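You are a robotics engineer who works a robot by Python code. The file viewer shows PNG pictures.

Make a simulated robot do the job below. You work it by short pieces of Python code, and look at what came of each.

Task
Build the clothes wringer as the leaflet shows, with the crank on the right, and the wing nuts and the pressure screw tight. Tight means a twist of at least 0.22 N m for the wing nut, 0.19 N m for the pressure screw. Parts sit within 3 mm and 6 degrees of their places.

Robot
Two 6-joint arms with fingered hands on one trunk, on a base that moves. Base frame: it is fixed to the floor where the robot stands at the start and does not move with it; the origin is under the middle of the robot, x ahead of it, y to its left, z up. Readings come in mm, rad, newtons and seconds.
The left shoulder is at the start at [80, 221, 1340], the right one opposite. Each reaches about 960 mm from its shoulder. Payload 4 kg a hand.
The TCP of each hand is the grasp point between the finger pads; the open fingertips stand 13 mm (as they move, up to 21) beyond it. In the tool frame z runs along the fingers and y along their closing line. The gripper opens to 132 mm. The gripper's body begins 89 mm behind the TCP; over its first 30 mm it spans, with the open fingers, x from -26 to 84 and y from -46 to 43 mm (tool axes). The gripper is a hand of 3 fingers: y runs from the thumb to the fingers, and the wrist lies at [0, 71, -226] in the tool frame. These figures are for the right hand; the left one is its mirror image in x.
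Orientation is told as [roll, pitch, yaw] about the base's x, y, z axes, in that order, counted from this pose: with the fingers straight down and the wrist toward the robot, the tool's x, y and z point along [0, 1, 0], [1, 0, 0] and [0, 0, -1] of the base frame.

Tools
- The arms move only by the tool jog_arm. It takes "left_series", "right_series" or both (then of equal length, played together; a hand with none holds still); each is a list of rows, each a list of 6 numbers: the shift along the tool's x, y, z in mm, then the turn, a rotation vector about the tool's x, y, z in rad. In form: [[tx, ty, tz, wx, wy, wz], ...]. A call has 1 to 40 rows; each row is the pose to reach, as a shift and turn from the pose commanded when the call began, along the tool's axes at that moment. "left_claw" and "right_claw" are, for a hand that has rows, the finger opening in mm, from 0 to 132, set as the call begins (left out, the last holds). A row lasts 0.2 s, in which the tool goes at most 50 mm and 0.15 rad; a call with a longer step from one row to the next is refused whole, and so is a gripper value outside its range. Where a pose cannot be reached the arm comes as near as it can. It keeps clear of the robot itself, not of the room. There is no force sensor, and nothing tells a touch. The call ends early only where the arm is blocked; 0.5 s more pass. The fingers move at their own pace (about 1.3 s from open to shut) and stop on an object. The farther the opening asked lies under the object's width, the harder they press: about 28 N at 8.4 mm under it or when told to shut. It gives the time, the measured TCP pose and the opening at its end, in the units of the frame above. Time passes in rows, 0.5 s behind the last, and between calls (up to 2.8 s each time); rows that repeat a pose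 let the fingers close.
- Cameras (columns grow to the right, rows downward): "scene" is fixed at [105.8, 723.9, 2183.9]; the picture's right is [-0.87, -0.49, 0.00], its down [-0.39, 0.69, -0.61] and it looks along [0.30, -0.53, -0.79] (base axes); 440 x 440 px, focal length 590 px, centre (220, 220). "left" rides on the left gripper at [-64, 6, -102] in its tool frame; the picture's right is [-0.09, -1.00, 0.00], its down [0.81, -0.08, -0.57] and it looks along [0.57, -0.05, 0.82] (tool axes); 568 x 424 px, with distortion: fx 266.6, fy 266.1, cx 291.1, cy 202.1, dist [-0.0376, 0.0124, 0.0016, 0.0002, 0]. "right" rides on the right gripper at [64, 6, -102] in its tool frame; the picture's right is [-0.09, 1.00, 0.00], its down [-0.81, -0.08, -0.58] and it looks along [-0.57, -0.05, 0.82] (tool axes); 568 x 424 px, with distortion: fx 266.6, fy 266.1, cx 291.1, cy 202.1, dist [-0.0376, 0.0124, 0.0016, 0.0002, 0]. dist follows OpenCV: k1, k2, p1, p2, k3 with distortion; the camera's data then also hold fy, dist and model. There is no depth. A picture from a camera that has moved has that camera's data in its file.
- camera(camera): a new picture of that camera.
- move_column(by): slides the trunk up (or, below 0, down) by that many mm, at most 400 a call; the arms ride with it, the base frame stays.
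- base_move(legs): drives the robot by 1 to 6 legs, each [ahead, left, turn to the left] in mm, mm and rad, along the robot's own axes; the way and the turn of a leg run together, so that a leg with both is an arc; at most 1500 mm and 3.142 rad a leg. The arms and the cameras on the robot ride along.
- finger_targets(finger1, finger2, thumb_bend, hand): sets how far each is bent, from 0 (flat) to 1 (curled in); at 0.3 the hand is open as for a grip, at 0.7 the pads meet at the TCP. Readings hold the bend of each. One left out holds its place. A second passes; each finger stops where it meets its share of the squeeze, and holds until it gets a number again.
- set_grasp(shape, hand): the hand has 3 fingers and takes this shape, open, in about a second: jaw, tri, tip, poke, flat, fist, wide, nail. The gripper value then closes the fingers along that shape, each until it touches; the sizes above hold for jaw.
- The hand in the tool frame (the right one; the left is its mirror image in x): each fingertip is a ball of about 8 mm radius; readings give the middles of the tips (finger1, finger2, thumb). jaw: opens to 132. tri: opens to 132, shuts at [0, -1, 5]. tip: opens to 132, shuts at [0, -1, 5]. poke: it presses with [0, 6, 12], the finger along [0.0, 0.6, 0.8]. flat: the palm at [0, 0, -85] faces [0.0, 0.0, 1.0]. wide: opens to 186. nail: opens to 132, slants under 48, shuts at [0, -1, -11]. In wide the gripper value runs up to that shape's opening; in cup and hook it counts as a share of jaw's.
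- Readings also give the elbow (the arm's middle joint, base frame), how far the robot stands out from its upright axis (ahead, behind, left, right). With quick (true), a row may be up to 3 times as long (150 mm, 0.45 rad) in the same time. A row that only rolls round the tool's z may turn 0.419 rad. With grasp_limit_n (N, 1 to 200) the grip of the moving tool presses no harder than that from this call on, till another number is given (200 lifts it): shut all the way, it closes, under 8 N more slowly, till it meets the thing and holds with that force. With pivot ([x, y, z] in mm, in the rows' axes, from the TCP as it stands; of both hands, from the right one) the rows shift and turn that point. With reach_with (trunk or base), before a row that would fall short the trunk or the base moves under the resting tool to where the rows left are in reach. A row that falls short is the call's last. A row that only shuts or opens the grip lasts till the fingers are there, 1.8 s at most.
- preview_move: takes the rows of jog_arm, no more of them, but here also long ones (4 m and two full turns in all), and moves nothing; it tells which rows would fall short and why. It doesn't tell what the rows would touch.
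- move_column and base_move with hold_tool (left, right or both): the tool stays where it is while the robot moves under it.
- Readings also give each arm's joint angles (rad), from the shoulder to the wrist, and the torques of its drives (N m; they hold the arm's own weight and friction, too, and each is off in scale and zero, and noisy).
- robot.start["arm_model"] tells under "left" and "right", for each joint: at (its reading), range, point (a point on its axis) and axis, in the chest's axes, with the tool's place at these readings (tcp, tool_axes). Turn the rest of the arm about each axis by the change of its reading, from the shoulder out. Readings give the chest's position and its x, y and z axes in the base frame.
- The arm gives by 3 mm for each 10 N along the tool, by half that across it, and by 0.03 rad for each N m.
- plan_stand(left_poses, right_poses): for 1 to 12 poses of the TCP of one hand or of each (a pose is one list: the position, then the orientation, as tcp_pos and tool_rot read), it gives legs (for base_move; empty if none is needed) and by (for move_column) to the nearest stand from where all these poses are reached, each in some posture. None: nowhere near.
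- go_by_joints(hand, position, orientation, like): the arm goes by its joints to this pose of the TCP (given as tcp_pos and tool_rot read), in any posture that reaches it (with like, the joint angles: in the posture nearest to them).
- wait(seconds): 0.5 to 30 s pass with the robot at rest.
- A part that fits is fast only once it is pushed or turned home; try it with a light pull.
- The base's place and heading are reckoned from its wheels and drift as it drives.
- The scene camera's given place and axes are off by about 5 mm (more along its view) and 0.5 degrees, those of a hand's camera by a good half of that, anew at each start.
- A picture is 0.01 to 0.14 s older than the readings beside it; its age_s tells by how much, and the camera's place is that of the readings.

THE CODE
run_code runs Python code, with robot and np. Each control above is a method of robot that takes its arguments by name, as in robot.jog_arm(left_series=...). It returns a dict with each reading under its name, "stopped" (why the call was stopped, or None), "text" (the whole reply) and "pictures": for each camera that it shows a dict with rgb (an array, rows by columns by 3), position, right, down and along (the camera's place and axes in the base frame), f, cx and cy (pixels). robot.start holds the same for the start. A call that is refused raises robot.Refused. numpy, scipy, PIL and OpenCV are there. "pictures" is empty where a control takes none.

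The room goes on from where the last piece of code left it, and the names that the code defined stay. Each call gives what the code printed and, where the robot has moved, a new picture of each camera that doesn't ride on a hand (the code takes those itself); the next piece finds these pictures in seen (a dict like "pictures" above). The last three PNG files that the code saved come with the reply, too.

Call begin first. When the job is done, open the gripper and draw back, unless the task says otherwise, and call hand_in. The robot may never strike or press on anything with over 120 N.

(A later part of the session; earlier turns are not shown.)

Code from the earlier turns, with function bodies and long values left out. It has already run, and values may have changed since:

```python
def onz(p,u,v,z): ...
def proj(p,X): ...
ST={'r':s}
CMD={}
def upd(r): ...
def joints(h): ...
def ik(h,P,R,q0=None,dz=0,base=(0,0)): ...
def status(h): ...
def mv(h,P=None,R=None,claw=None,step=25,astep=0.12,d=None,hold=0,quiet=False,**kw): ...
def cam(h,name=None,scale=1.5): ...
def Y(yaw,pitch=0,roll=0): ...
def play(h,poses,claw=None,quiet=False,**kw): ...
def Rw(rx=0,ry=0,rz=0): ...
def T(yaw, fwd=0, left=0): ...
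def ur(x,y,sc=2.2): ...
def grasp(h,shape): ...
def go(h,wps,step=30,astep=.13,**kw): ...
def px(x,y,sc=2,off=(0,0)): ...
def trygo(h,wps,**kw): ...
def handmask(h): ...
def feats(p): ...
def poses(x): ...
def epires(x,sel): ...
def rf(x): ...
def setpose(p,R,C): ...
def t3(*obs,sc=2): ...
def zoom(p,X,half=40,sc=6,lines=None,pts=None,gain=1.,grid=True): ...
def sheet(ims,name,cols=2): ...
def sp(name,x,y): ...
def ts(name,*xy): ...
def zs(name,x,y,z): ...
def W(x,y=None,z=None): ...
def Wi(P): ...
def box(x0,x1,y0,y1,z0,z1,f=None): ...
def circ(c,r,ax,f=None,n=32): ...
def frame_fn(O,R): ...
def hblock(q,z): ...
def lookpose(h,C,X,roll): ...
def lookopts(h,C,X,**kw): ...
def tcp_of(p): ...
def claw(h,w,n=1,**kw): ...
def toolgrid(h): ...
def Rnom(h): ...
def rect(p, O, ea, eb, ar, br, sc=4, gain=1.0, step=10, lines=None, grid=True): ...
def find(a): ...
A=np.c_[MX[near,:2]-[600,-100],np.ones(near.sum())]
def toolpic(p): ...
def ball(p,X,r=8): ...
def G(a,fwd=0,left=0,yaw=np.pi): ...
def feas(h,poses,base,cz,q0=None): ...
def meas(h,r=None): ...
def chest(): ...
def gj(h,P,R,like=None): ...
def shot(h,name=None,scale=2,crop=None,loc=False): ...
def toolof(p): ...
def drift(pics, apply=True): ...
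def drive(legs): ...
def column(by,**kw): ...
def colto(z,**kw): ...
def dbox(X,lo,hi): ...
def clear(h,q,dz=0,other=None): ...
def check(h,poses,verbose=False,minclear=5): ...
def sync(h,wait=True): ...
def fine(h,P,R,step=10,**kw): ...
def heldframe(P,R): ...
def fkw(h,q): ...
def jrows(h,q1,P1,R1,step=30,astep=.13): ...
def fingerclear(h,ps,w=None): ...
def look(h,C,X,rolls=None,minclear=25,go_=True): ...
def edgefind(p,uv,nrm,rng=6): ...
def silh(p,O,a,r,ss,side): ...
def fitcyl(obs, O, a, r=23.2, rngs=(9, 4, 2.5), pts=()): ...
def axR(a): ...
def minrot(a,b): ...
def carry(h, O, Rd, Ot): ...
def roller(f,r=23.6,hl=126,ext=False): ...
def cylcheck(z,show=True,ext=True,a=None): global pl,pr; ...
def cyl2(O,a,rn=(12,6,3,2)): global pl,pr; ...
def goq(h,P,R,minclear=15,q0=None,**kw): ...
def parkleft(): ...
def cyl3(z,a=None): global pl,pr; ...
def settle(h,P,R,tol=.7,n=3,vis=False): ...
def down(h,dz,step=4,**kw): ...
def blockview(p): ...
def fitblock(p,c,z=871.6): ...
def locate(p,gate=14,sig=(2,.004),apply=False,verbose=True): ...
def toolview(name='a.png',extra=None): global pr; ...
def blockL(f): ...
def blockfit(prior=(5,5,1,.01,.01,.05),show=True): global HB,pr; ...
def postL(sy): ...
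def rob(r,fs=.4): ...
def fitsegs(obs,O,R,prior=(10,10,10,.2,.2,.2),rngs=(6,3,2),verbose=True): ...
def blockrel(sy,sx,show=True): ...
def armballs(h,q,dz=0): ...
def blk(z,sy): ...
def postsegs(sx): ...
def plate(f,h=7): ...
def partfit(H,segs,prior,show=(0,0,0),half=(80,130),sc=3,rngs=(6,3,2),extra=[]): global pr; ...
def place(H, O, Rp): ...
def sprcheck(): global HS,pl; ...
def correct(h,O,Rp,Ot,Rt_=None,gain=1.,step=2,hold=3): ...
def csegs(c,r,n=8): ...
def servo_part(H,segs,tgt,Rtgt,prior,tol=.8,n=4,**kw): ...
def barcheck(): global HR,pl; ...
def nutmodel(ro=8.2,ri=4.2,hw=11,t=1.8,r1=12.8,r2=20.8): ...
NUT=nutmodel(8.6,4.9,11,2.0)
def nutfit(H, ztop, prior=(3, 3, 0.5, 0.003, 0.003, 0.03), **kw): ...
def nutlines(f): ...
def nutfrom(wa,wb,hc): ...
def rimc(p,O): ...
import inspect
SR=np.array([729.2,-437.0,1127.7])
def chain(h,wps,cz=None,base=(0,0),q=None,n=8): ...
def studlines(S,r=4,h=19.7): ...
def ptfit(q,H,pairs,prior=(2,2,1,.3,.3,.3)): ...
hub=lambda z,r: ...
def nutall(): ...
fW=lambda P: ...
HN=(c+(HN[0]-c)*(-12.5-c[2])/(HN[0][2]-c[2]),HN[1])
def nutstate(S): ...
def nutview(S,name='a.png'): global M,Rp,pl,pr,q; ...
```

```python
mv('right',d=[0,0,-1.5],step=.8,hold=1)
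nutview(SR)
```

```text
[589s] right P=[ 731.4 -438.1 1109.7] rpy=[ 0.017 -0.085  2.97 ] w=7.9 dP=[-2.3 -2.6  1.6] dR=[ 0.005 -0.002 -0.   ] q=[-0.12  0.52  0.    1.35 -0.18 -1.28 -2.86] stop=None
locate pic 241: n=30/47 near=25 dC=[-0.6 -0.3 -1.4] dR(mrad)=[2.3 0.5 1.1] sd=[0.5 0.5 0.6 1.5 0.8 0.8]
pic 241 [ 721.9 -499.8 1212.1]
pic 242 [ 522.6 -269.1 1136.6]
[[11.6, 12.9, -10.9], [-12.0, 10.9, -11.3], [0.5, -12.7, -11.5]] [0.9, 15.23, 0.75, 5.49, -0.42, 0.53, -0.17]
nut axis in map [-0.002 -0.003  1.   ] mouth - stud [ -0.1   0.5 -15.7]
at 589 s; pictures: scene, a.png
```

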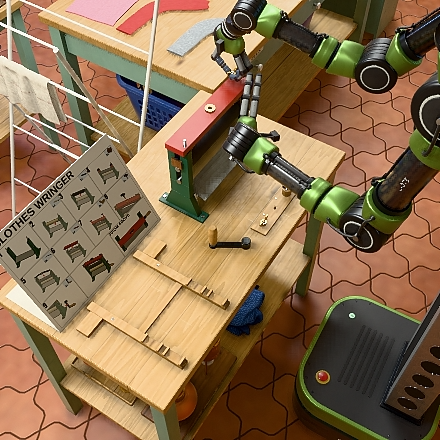

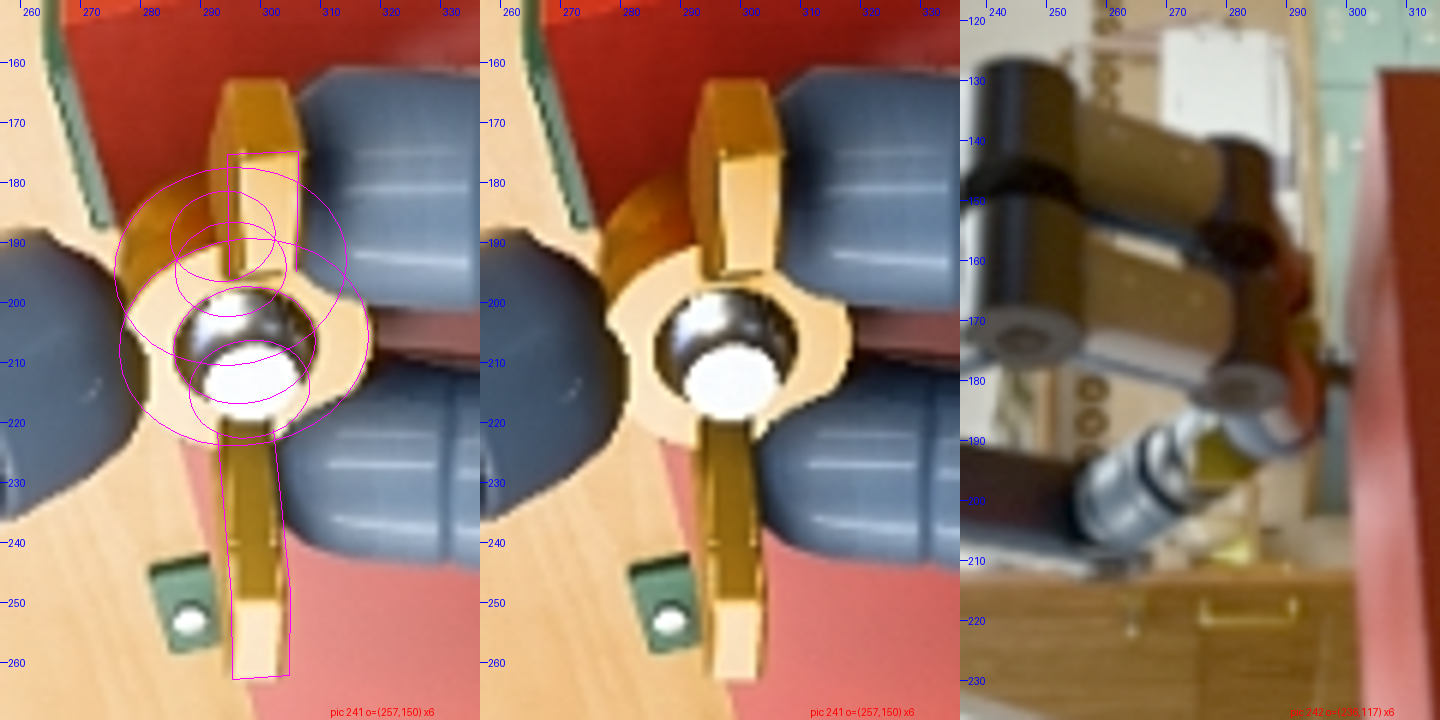

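```python
def turnrows(h,pt,ang,dz=0,astep=.1,d=(0,0)):
    P,R=CMD[h]; O=P+R@np.array(pt); n=max(1,int(np.ceil(abs(ang)/astep))); ps=[]
    for i in range(1,n+1):
        Rd=Rw(0,0,ang*i/n); ps.append((O+Rd@(P-O)+np.array([d[0],d[1],dz])*i/n,Rd@R))
    return ps
ps=turnrows('right',HN[0],-1.6)
q_=joints('right')
for P,R in ps[1::2]:
    q_,e,m=ik('right',P,R,q_); print(round(e,4),round(m,2),q_.round(2),clear('right',q_))
ps=turnrows('right',HN[0],-.5,-.1)
play('right',ps+[ps[-1]])
nutview(SR)
```

```text
0.0 0.36 [-0.14  0.54  0.    1.29 -0.31 -1.31 -2.64] (69, 'sideR')
0.0 0.56 [-0.15  0.56  0.    1.26 -0.41 -1.37 -2.44] (69, 'sideR')
0.0 0.56 [-0.16  0.59  0.    1.22 -0.5  -1.44 -2.25] (69, 'sideR')
0.0 0.48 [-0.17  0.62  0.    1.17 -0.56 -1.53 -2.06] (69, 'sideR')
0.0 0.39 [-0.17  0.65  0.    1.12 -0.6  -1.62 -1.88] (69, 'sideR')
0.0 0.3 [-0.17  0.68  0.    1.06 -0.62 -1.71 -1.71] (67, 'sideR')
0.0 0.2 [-0.17  0.72  0.    1.   -0.62 -1.8  -1.53] (67, 'sideR')
0.0 0.12 [-0.16  0.75  0.    0.93 -0.59 -1.89 -1.35] (67, 'sideR')
[591s] right P=[ 733.2 -439.3 1109.7] rpy=[ 0.013 -0.089  2.469] w=7.9 dP=[ 0.1 -2.8  1.7] dR=[ 0.009 -0.003 -0.002] q=[-0.15  0.56  0.    1.28 -0.45 -1.42 -2.35] stop=None
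locate pic 243: n=24/48 near=21 dC=[-0.9 -0.4  0.9] dR(mrad)=[-0.4  0.1 -0.2] sd=[0.6 0.7 1.  2.1 1.4 1. ]
pic 243 [ 693.5 -489.8 1212.7]
pic 244 [ 522.7 -269.2 1136.6]
[[11.6, 12.9, -10.9], [-11.7, 12.4, -9.8], [0.3, -11.6, -13.3]] [-0.03, 17.33, 0.73, 5.57, -0.52, 0.24, -0.05]
nut axis in map [-0.002 -0.005  1.   ] mouth - stud [  0.7  -0.3 -14.9]
at 591 s; pictures: scene, a.png
```

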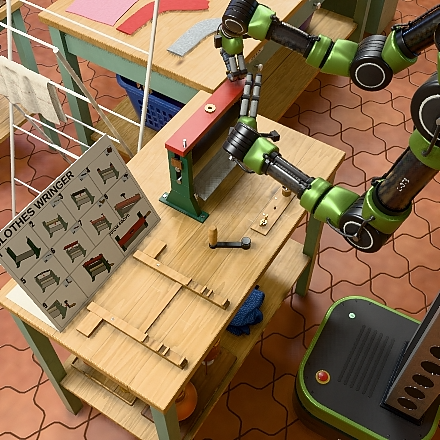

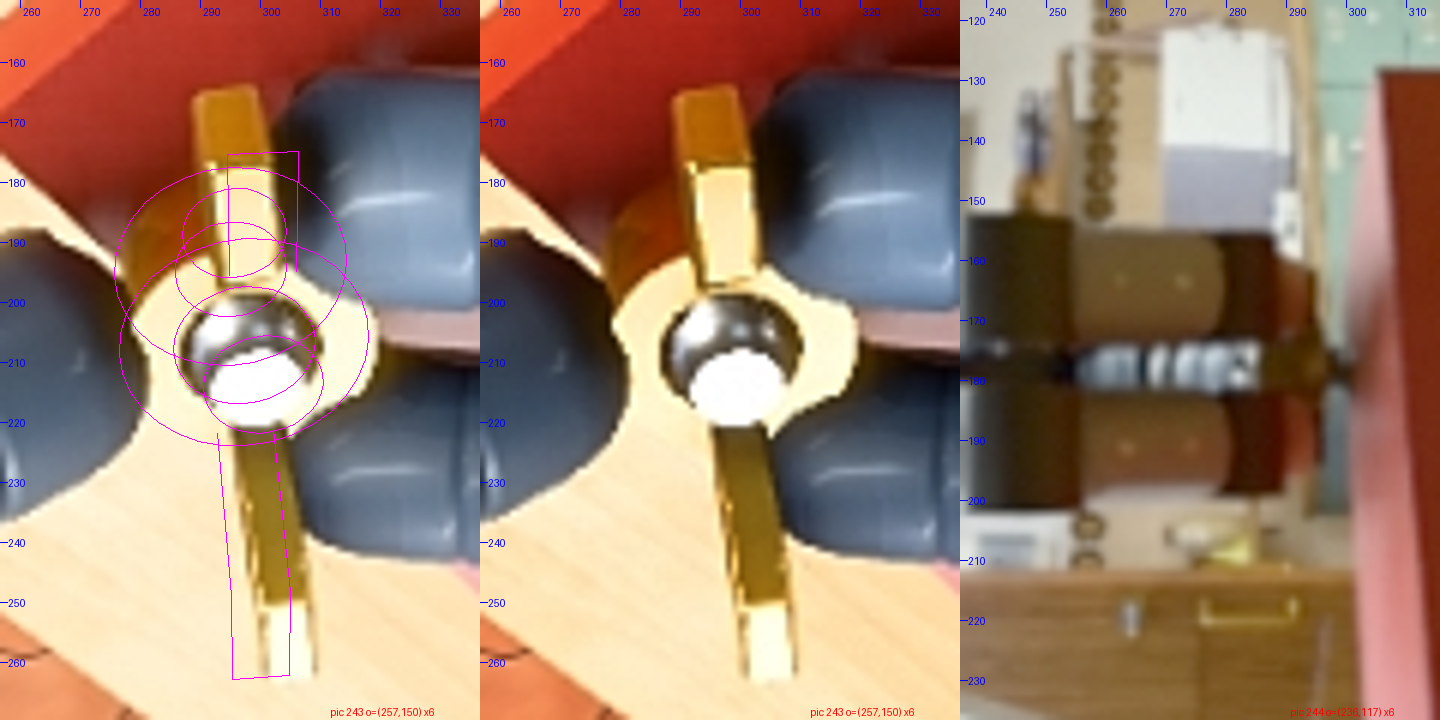

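```python
for i in range(2):
    ps=turnrows('right',HN[0],-.55,-.15,d=(-.3,.2) if i==0 else (0,0))
    play('right',ps+[ps[-1]])
    nutview(SR,'ab'[i]+'.png')
```

```text
[593s] right P=[ 730.8 -441.2 1109. ] rpy=[ 0.017 -0.092  1.917] w=7.9 dP=[-1.  -4.2  1.1] dR=[ 0.008 -0.003 -0.003] q=[-0.17  0.64  0.    1.15 -0.6  -1.66 -1.86] stop=None
locate pic 245: n=26/29 near=2 dC=[-0.7 -0.8 -0.2] dR(mrad)=[-1.1 -0.5  1.7] sd=[0.5 1.  0.9 2.3 0.9 1. ]
pic 245 [ 671.6 -462.3 1212.2]
pic 246 [ 523.  -269.3 1136.5]
[[11.6, 12.9, -10.9], [-11.7, 12.4, -9.8], [0.3, -11.6, -13.3]] [-0.3, 17.41, 0.74, 5.15, -0.26, -0.41, -0.16]
nut axis in map [ 0.001 -0.004  1.   ] mouth - stud [  0.4   0.6 -15.6]
[594s] right P=[ 730.7 -439.6 1109.6] rpy=[ 0.023 -0.085  1.369] w=8.2 dP=[ 0.2 -2.6  1.9] dR=[-0.001  0.001 -0.001] q=[-0.16  0.74  0.    0.97 -0.6  -1.9  -1.36] stop=None
locate pic 247: n=2/3 near=2 dC=[-0.8 -0.7  0.1] dR(mrad)=[-0.9  1.1  0.1] sd=[1.2 1.2 2.  3.2 3.2 4. ]
pic 247 [ 668.3 -428.2 1211.9]
pic 248 [ 522.4 -269.3 1136.8]
[[12.4, 11.9, -12.3], [-12.4, 10.5, -11.3], [0.3, -11.6, -13.3]] [-0.54, 18.32, 0.73, 4.97, 0.07, 0.27, 0.15]
nut axis in map [ 0.004 -0.001  1.   ] mouth - stud [  1.5   0.1 -16.3]
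at 594 s; pictures: scene, a.png, b.png
```

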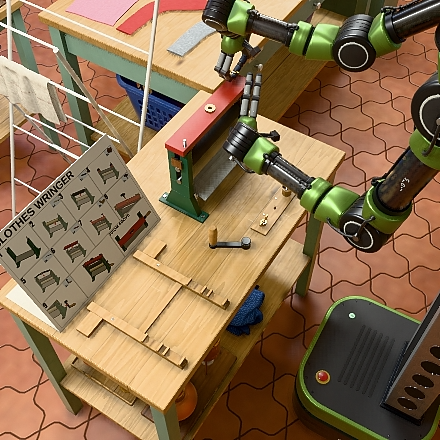

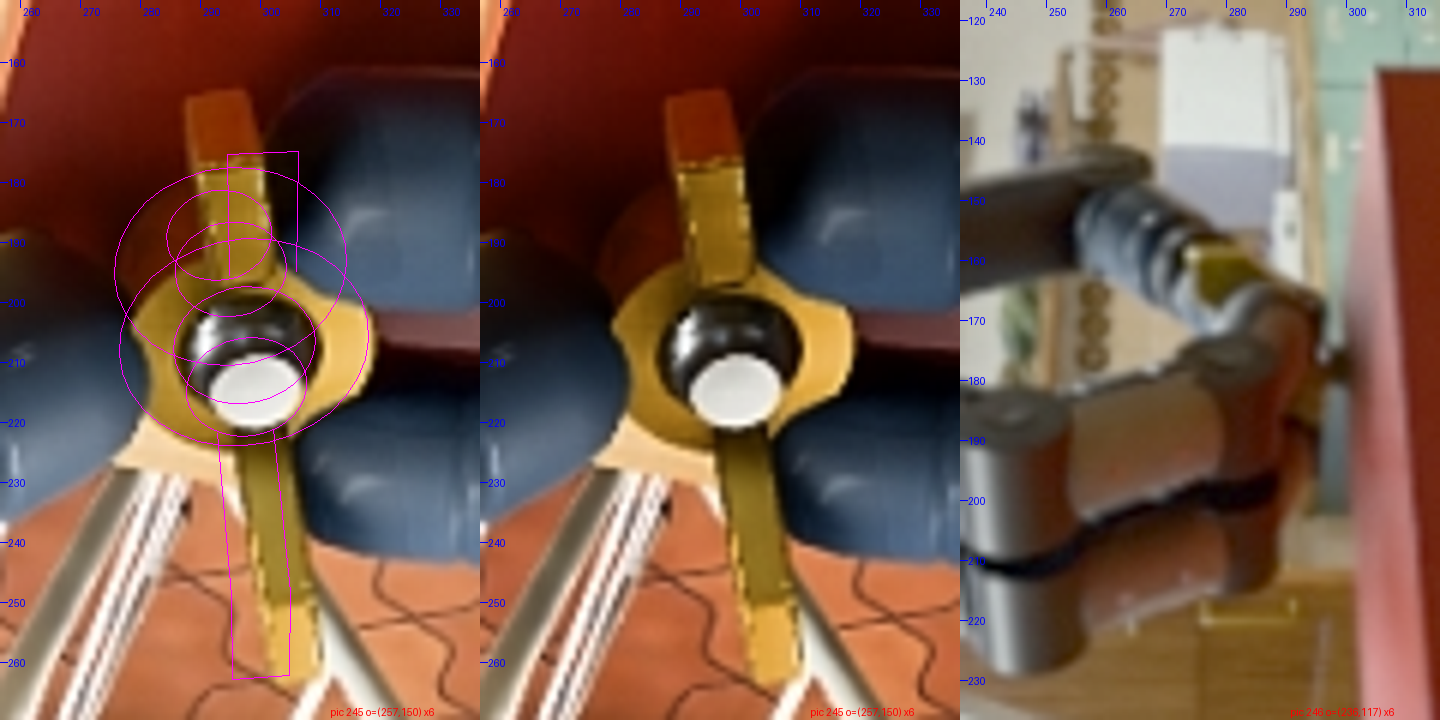

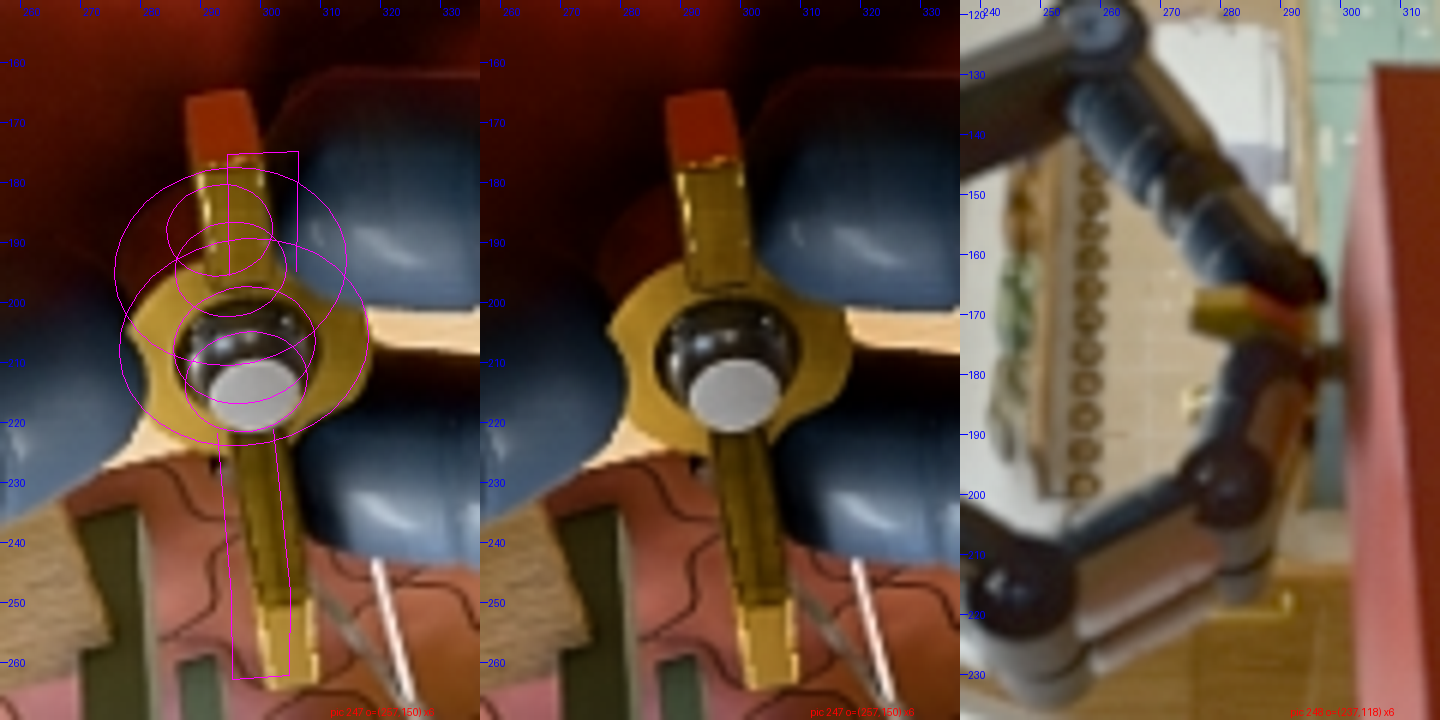

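```python
mv('right',d=[0,0,2.2],step=1.1,hold=0)
claw('right',40,2)
mv('right',d=[0,0,40],step=10)
go('right',[(CMD['right'][0],Y(2.2)),(CMD['right'][0],Y(2.85))])
mv('left',d=[-35,30,0],step=15)
grasp('right','jaw')
claw('right',132,1)
pl=shot('left','b.png'); pr=shot('right','c.png',loc=True)
sheet([zoom(pr,SR,(45,45),7),zoom(pl,SR,(45,45),7,gain=1.4)],'a.png')
```

```text
[595s] right P=[ 730.6 -439.8 1110.1] rpy=[ 0.025 -0.086  1.363] w=8.0 dP=[ 0.1 -2.8  0.2] dR=[ 0.001  0.002 -0.007] q=[-0.16  0.73  0.    0.98 -0.6  -1.91 -1.36] stop=None
claw 40 -> 40.1 [[11.9, 28.3, -11.5], [-11.8, 28.3, -11.1], [-0.2, -28.6, -11.9]] [0.62, 0.62, 0.48]
[598s] right P=[ 730.1 -440.4 1148.9] rpy=[ 0.026 -0.085  1.366] w=40.1 dP=[-0.4 -3.4 -1. ] dR=[-0.     0.004 -0.004] q=[-0.16  0.74  0.    1.08 -0.62 -2.   -1.43] stop=None
[601s] right P=[ 730.3 -441.7 1148.6] rpy=[-0.002  0.003  2.841] w=40.1 dP=[-0.2 -4.7 -1.3] dR=[ 0.001 -0.003 -0.006] q=[-0.13  0.48  0.    1.51 -0.28 -1.34 -2.74] stop=None
[602s] left P=[ 587.2 -312.  1128.5] rpy=[ 0.7   -1.497 -1.908] w=183.4 dP=[1.8 0.8 1.2] dR=[0.002 0.001 0.003] q=[-0.15 -0.01  0.    1.7   0.7  -1.26 -1.15] stop=None
jaw 129.4 [[12.4, 71.2, 5.8], [-12.3, 70.2, 5.6], [-0.4, -73.3, 3.8]]
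claw 132 -> 131.8 [[12.4, 73.8, 4.7], [-12.3, 73.5, 5.2], [0.2, -75.1, 4.4]] [0.3, 0.3, 0.3]
pic 249 [ 487.3 -238.9 1135.6]
locate pic 250: n=36/45 near=30 dC=[-0.8 -0.6  0.8] dR(mrad)=[ 1.3  1.3 -0.2] sd=[0.8 0.5 0.7 1.4 1.5 0.7]
pic 250 [ 702.1 -501.1 1249.7]
at 604 s; pictures: scene, b.png, c.png, a.png
```

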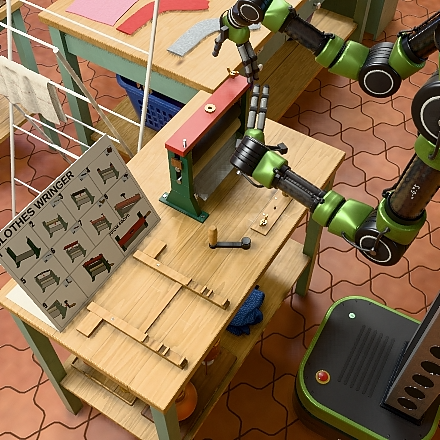

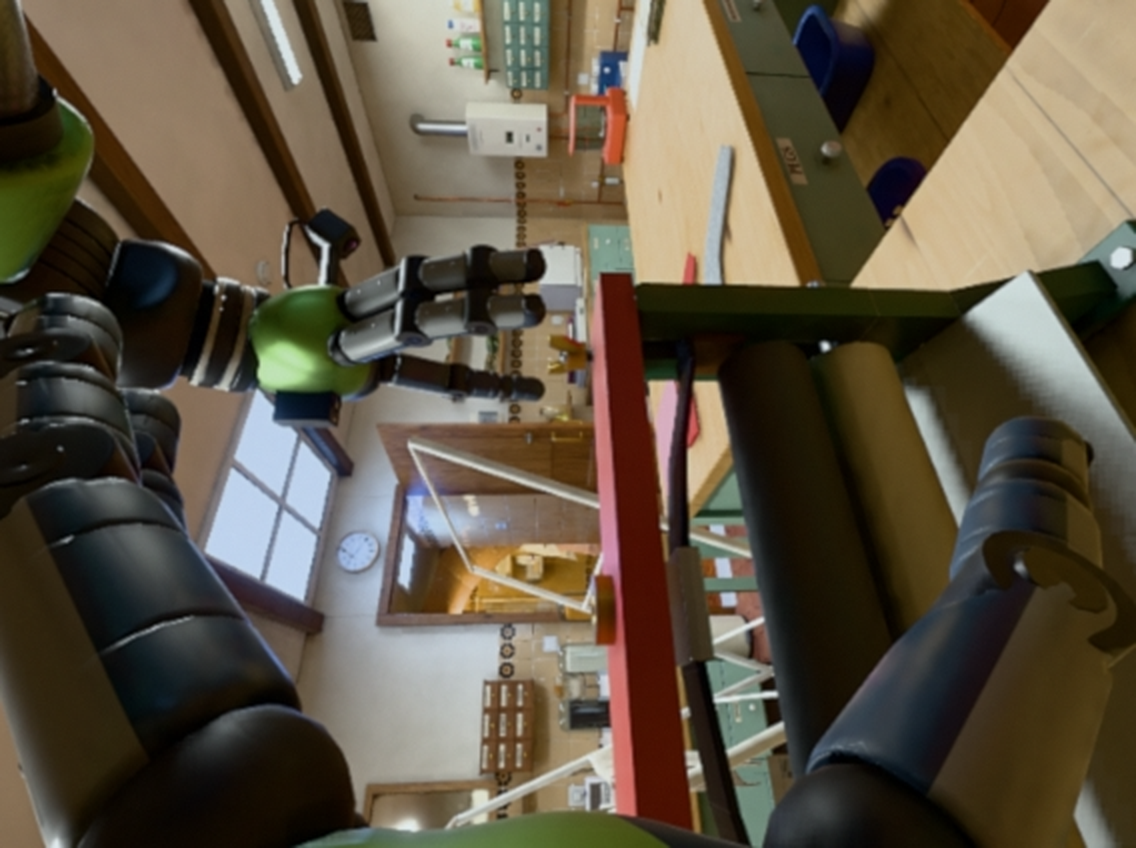

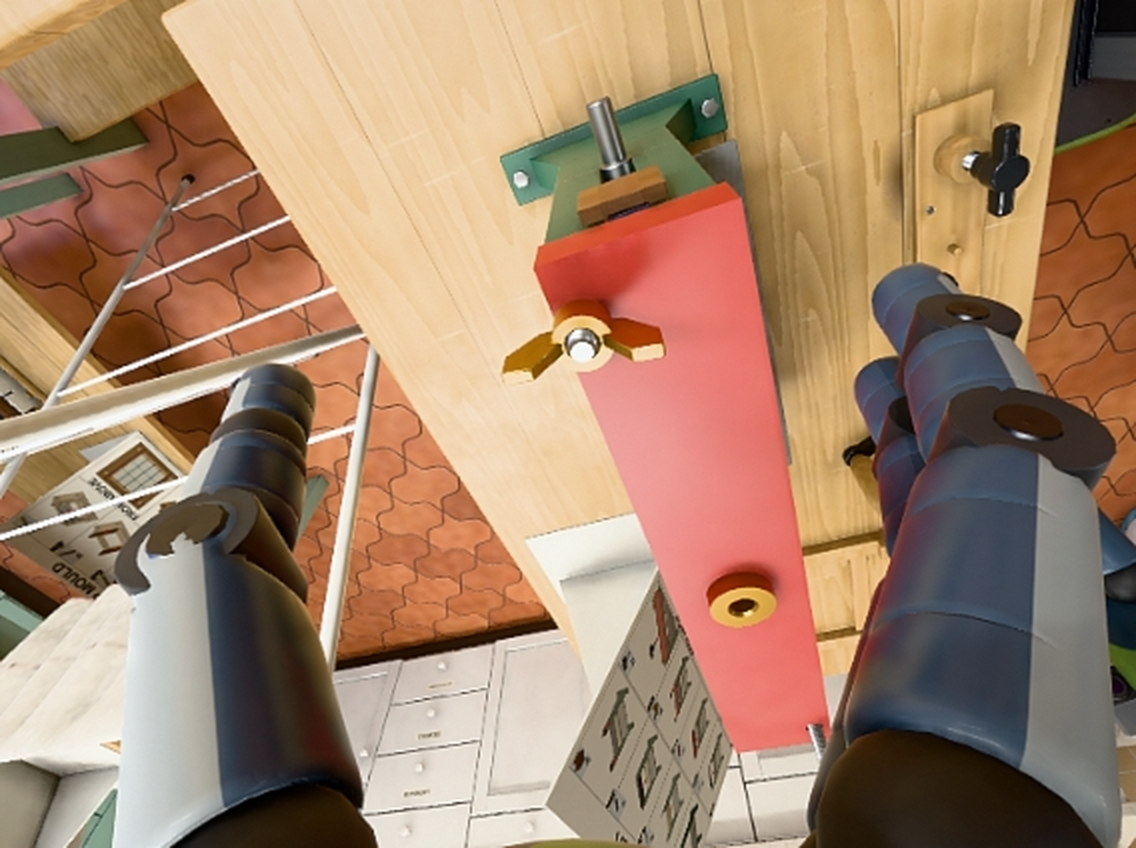

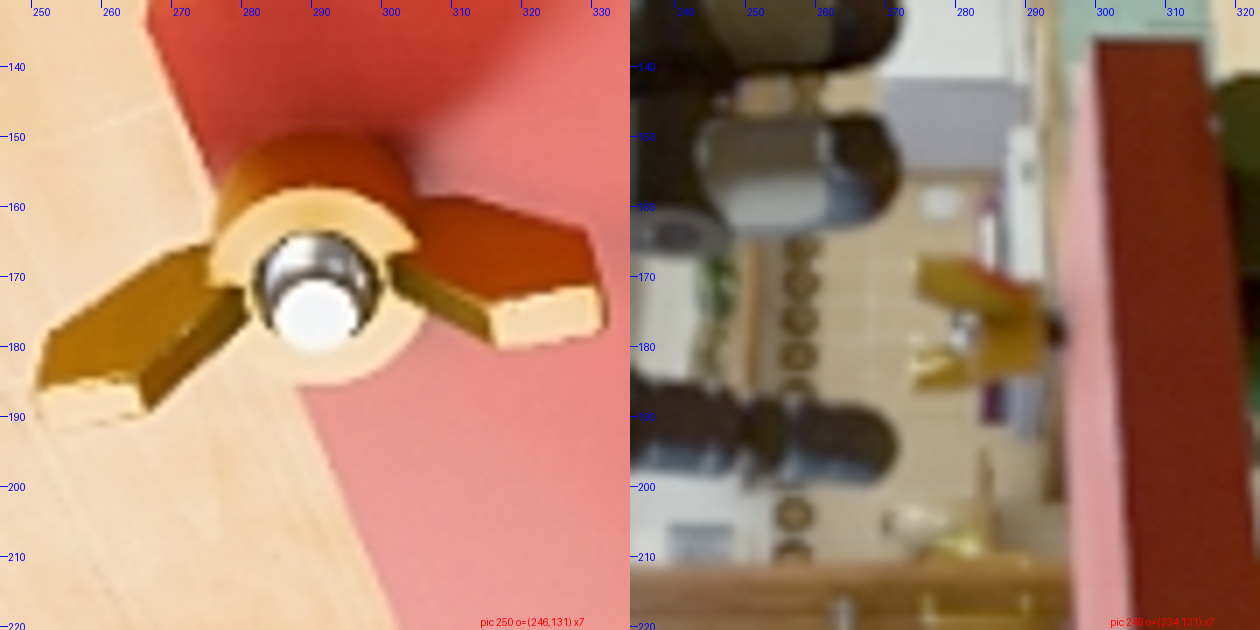

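```python
def nutpose(p,S,z0,az0=None,show=None):
    # wings' azimuth by colour search, then edge fit
    rgb=p['rgb'].astype(float); 
    def brass(X):
        uv=proj(p,X); u=np.clip(uv[:,0].round().astype(int),0,567); v=np.clip(uv[:,1].round().astype(int),0,423); c=rgb[v,u]
        return c
    Rp=Rw(0,0,az0-np.pi/2); O=np.array([S[0],S[1],z0])
    segs=NUT+[((x,s*20.8,11),(x,s*20.8,2)) for x in (-2,2) for s in (-1,1)][:0]
    O,Rp=fitsegs([(p,segs)],O,Rp,prior=(.4,.4,2,.002,.002,.1),rngs=(3,2,1.5),verbose=False)
    az=np.arctan2(Rp[1,1],Rp[0,1]); print('nut',O.round(1),'az',round(az,2),'gap',round(O[2]-10-1108,1))
    return O,Rp,az
a=onz(pr,(251,187.5),1134.2) if False else None
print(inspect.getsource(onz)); 
A=onz(pr,np.array([251,187.5]),1134.2); B=onz(pr,np.array([331.5,174.5]),1134.2); print(A,B,(A+B)/2-SR,np.linalg.norm(A-B))
print('offset',toolof(pr)[0]-CMD['right'][0])
```

```text
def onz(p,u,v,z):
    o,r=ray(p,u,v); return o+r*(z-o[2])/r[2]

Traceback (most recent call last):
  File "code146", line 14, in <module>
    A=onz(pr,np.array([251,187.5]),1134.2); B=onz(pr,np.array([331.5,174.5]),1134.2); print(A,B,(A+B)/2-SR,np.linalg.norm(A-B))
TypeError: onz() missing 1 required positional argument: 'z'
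at 604 s; pictures: none, as the robot has not moved
```

```python
A=onz(pr,251,187.5,1134.2); B=onz(pr,331.5,174.5,1134.2); print(A,B,(A+B)/2-SR,np.linalg.norm(A-B))
az=np.arctan2(*(A-B)[[1,0]]); print(az)
O,Rp,az=nutpose(pr,SR,1123.2,az)
OFF=toolof(pr)[0]-CMD['right'][0]; print('offset',OFF)
TH=np.array([0.,-75.1,4.4]); Rs=Y(2.85)
def thumbpose(S,phi,z,r=20,R=None,tip=None):
    R=Rs if R is None else R; tip=TH if tip is None else tip
    return np.array([S[0]+r*np.cos(phi),S[1]+r*np.sin(phi),z])-R@tip-OFF,R
phi=az-np.pi/2
ps=[thumbpose(SR,a,1125) for a in np.arange(0,6.3,.8)]
print([ (round(ik('right',P,R)[2],2),clear('right',ik('right',P,R)[0]),fingerclear('right',[(P,R)])) for P,R in ps])
```

```text
[ 749.469 -442.115 1134.2  ] [ 709.12  -433.593 1134.2  ] [ 0.095 -0.854  6.5  ] 41.23909705596112
-0.2081334146617236
nut [ 729.5 -437.1 1123.1] az -0.17 gap 5.1
offset [-1.842 -3.593 -1.465]
[(np.float64(0.31), (92, 'sideR'), (-23, 'arm')), (np.float64(0.34), (92, 'sideR'), (-38, 'arm')), (np.float64(0.35), (96, 'sideR'), (-48, 'arm')), (np.float64(0.34), (98, 'sideR'), (-43, 'arm')), (np.float64(0.31), (98, 'sideR'), (-28, 'arm')), (np.float64(0.29), (95, 'sideR'), (-14, 'arm')), (np.float64(0.28), (93, 'sideR'), (-11, 'sideR')), (np.float64(0.29), (92, 'sideR'), (-12, 'arm'))]
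at 604 s; pictures: none, as the robot has not moved
```

```python
go('left',[(CMD['left'][0]+[0,75,0],Rw(0,0,-.2)@CMD['left'][1])])
print([fingerclear('right',[(P,R)]) for P,R in ps])
phi=az-np.pi/2
P,R=thumbpose(SR,phi,1125.5)
go('right',[(P+[0,0,25],R)],step=20)
go('right',[(P,R)],step=7)
upd(robot.wait(seconds=.5))
def spinview(S,name='a.png',z0=None):
    global pr,pl
    pr=shot('right',loc=True); pl=shot('left')
    Pt,Rt=toolof(pr); t=Pt+Rt@np.array(ST['r']['right_fingertips'][2]); d=t-S
    print('thumb r',np.hypot(*d[:2]).round(1),'phi',np.arctan2(d[1],d[0]).round(2),'z',t[2].round(1),'off',(Pt-CMD['right'][0]).round(1),ST['r']['right_fingertips'][2],ST['r']['right_joint torques'])
    sheet([zoom(pr,S-[0,0,5],(55,45),6),zoom(pl,S-[0,0,8],(33,27),10,gain=1.4)],name)
spinview(SR)
```

```text
[605s] left P=[ 585.2 -237.3 1128.1] rpy=[ 0.696 -1.498 -2.107] w=183.4 dP=[-0.2  0.5  0.8] dR=[0.002 0.002 0.   ] q=[ 0.07  0.1   0.    1.57  0.81 -1.54 -1.47] stop=None
[(-3, 'sideR'), (-10, 'sideR'), (-10, 'sideR'), (-11, 'sideR'), (-11, 'sideR'), (-11, 'sideR'), (-11, 'sideR'), (-1, 'sideR')]
[606s] right P=[ 655.6 -431.  1156.9] rpy=[-0.002  0.005  2.839] w=131.9 dP=[-0.   0.6  0.5] dR=[ 0.    -0.005 -0.008] q=[-0.17  0.31  0.    1.8  -0.3  -1.47 -2.74] stop=None
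[608s] right P=[ 654.7 -434.  1131.9] rpy=[-0.002  0.001  2.839] w=131.9 dP=[-0.9 -2.4  0.5] dR=[ 0.002 -0.002 -0.008] q=[-0.17  0.28  0.    1.76 -0.3  -1.41 -2.72] stop=None
locate pic 251: n=39/60 near=39 dC=[ 0.  -0.4  0.5] dR(mrad)=[-1.1  1.7  3.8] sd=[0.7 0.6 0.8 1.8 1.3 0.8]
pic 251 [ 628.  -493.  1232.8]
pic 252 [ 501.  -146.  1135.4]
thumb r 18.2 phi -1.75 z 1127.2 off [-1.4 -1.   0.2] [0.2, -75.1, 4.4] [-0.46, 13.96, 0.83, 7.26, -0.11, 0.57, -0.02]
at 608 s; pictures: scene, a.png
```

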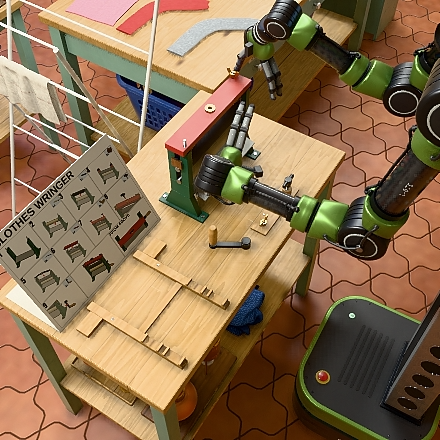

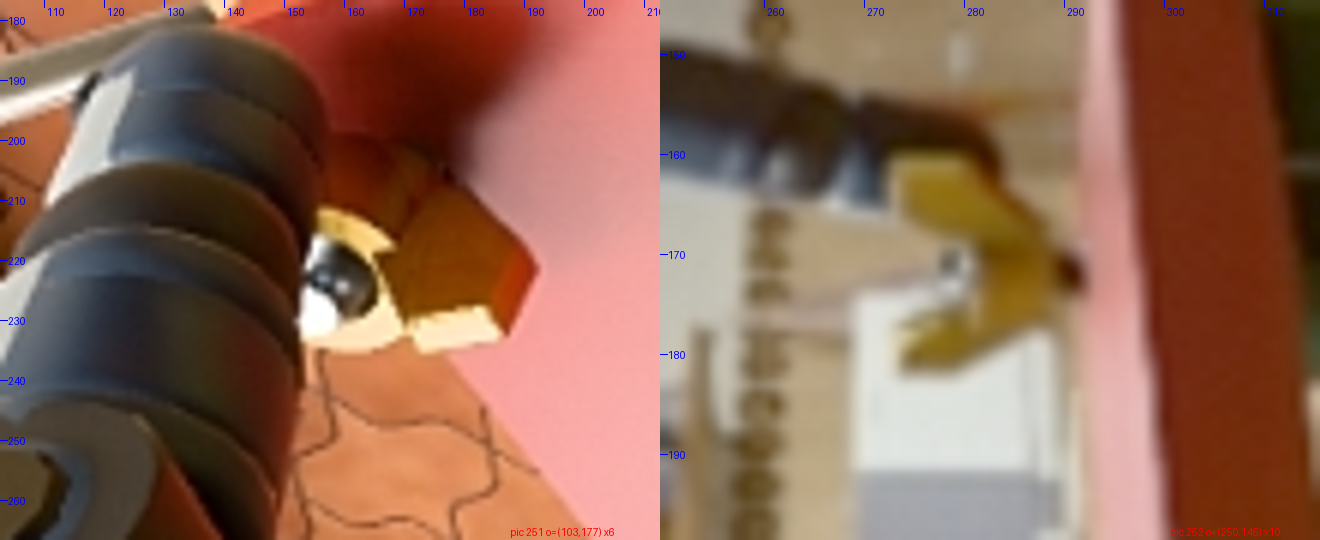

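```python
OFF=np.array([-1.2,-1.4,.2])
def spin(S,dphi,z0,z1,r=20,st=.26):
    global phi
    n=int(np.ceil(abs(dphi)/st)); ps=[thumbpose(S,phi+dphi*i/n,z0+(z1-z0)*i/n,r) for i in range(1,n+1)]
    phi+=dphi; return play('right',ps,quiet=True)
spin(SR,-np.pi,1125.5,1125.5); upd(robot.wait(seconds=.5)); spinview(SR)
```

```text
locate pic 253: n=58/89 near=52 dC=[-1.6 -0.6  0.1] dR(mrad)=[-2.  -0.7  1.4] sd=[0.5 0.3 0.5 1.  0.9 0.6]
pic 253 [ 632.8 -455.1 1231.7]
pic 254 [ 500.9 -145.6 1135.4]
thumb r 20.1 phi 1.52 z 1126.0 off [-3.2 -0.4  0.6] [0.2, -74.9, 4.1] [0.48, 15.71, 0.7, 7.81, -0.52, 1.11, -0.12]
at 612 s; pictures: scene, a.png
```

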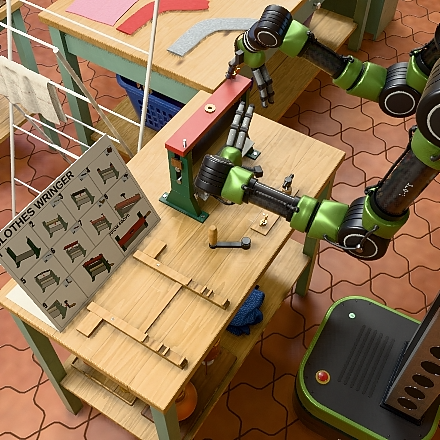

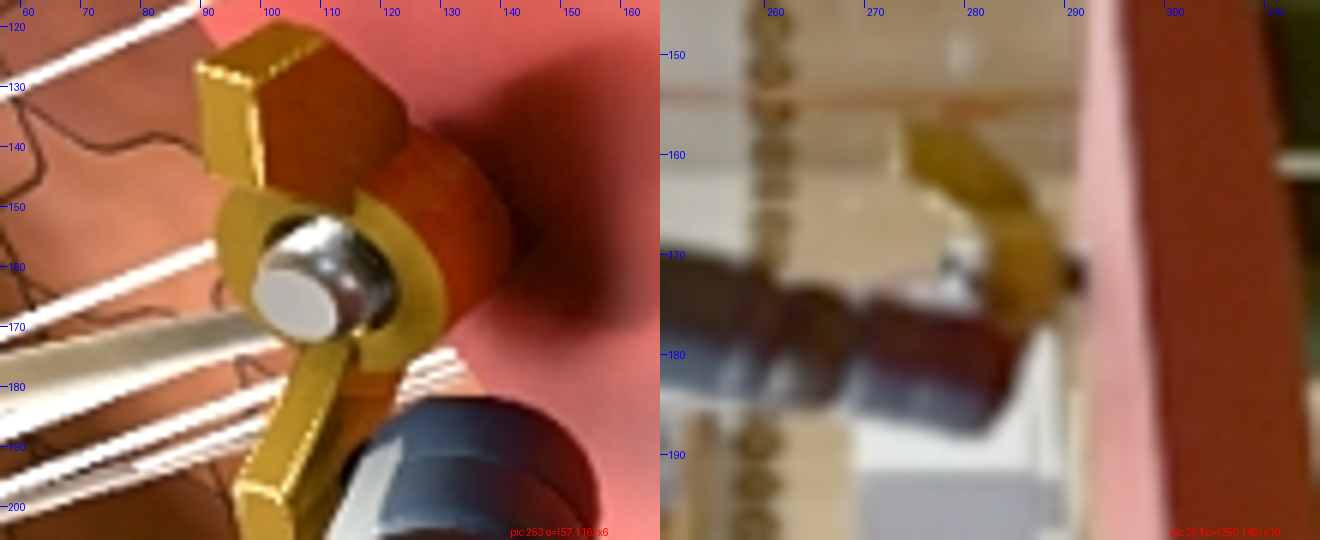

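```python
def nutgap(S,z0):
    # stud tip face and nut in the own camera
    tip=[(np.array([3.1*np.cos(a),3.1*np.sin(a),0]),np.array([3.1*np.cos(a+.7),3.1*np.sin(a+.7),0])) for a in np.arange(0,6.2,.785)]
    St,_=fitsegs([(pr,tip)],S,np.eye(3),prior=(2,2,.05,.001,.001,.001),rngs=(3,2,1.5),verbose=False)
    Pt,Rt=toolof(pr); t=Pt+Rt@np.array(ST['r']['right_fingertips'][2]); d=t-S; az=np.arctan2(d[1],d[0])-.5
    O,Rp=fitsegs([(pr,NUT)],[St[0],St[1],z0],Rw(0,0,az-np.pi/2),prior=(.1,.1,2,.002,.002,.15),rngs=(5,3,2,1.5),verbose=False)
    print('tip-S',(St-S).round(1),'hub top',O[2].round(2),'gap',(O[2]-1118).round(2),'az',np.arctan2(Rp[1,1],Rp[0,1]).round(2))
    L=[O+np.array(s,float)@Rp.T for s in NUT]+[St+np.array(s) for s in tip]+[O+hub(-10,8.65)@Rp.T]
    return zoom(pr,S-[0,0,5],(40,45),6,lines=L)
i1=nutgap(SR,1122.5)
spin(SR,-2*np.pi,1125.5,1124.3); upd(robot.wait(seconds=.5)); spinview(SR)
i2=nutgap(SR,1121.3)
sheet([i1,i2],'b.png')
```

```text
tip-S [-0.1  0.  -0. ] hub top 1122.64 gap 4.64 az 1.12
locate pic 255: n=55/86 near=48 dC=[-1.6  0.3  0.8] dR(mrad)=[-0.5 -0.5  2. ] sd=[0.4 0.3 0.5 1.  0.8 0.5]
pic 255 [ 633.2 -456.  1230.2]
pic 256 [ 500.9 -145.7 1135.4]
thumb r 19.8 phi 1.51 z 1124.2 off [-2.9 -1.3  0.3] [-0.2, -74.6, 4.4] [0.17, 16.04, 0.66, 7.89, -0.49, 1.23, -0.04]
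tip-S [0.7 0.4 0. ] hub top 1121.65 gap 3.65 az 1.08
at 618 s; pictures: scene, a.png, b.png
```

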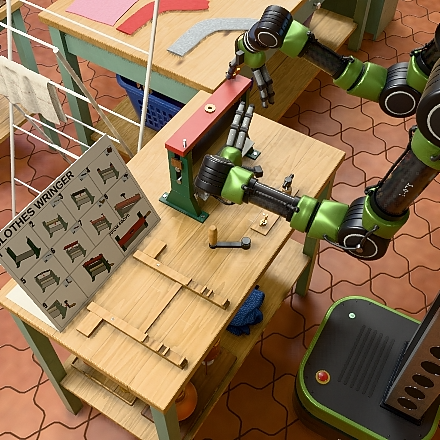

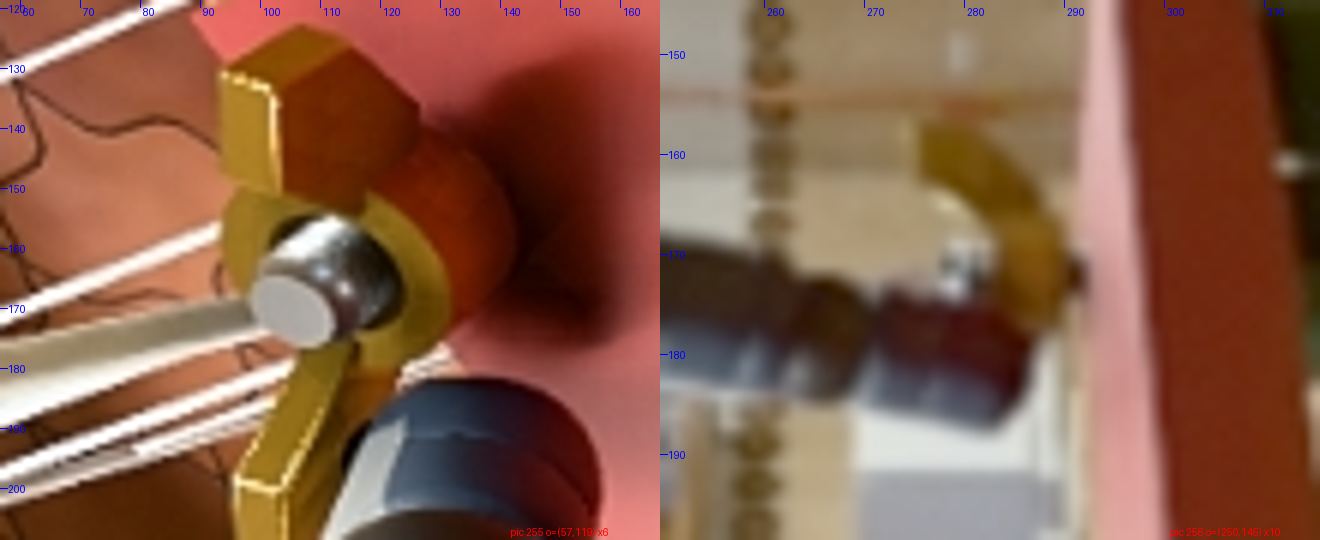

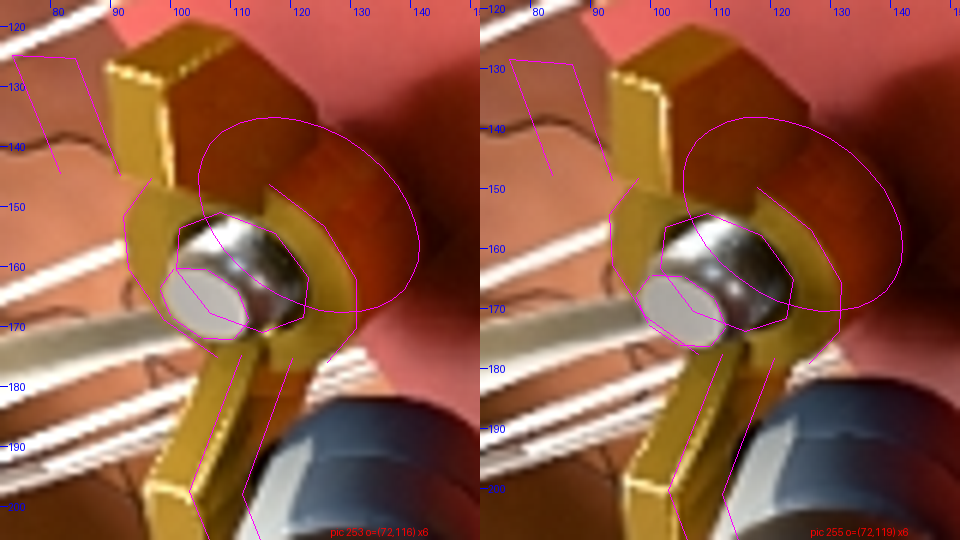

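```python
def nutgap(S,z0):
    tip=[(np.array([3.0*np.cos(a),3.0*np.sin(a),0]),np.array([3.0*np.cos(a+.4),3.0*np.sin(a+.4),0])) for a in np.arange(0,6.2,.393)]
    St,_=fitsegs([(pr,tip)],S,np.eye(3),prior=(2,2,.05,.001,.001,.001),rngs=(3,2,1.5),verbose=False)
    Pt,Rt=toolof(pr); t=Pt+Rt@np.array(ST['r']['right_fingertips'][2]); d=t-S; az=np.arctan2(d[1],d[0])-.62
    O,Rp=fitsegs([(pr,NUT)],[St[0],St[1],z0],Rw(0,0,az-np.pi/2),prior=(.1,.1,2,.002,.002,.15),rngs=(3,2,1.5),verbose=False)
    print('tip-S',(St-S).round(1),'hub top',O[2].round(2),'gap',(O[2]-1118).round(2),'az',np.arctan2(Rp[1,1],Rp[0,1]).round(2))
    L=[O+np.array(s,float)@Rp.T for s in NUT]+[St+np.array(s) for s in tip]+[O+hub(-10,8.65)@Rp.T]
    return zoom(pr,S-[0,0,5],(40,45),6,lines=L)
i0=nutgap(SR,1121.4)
spin(SR,-2*np.pi,1124.3,1123.2); upd(robot.wait(seconds=.5)); spinview(SR)
i1=nutgap(SR,1120.2)
sheet([i0,i1],'b.png')
```

```text
tip-S [0.6 0.4 0. ] hub top 1121.52 gap 3.52 az 0.81
locate pic 257: n=54/79 near=49 dC=[-1.2  1.2 -0.5] dR(mrad)=[-0.8  0.3  0.6] sd=[0.5 0.4 0.5 1.1 0.9 0.6]
pic 257 [ 634.7 -455.2 1228.4]
pic 258 [ 500.9 -145.6 1135.4]
thumb r 20.7 phi 1.33 z 1123.0 off [-1.4 -0.5 -0.5] [-0.4, -76.8, 3.8] [0.61, 15.62, 0.84, 7.98, -0.62, 1.11, -0.09]
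tip-S [0.2 0.4 0. ] hub top 1120.2 gap 2.2 az 0.68
at 625 s; pictures: scene, a.png, b.png
```

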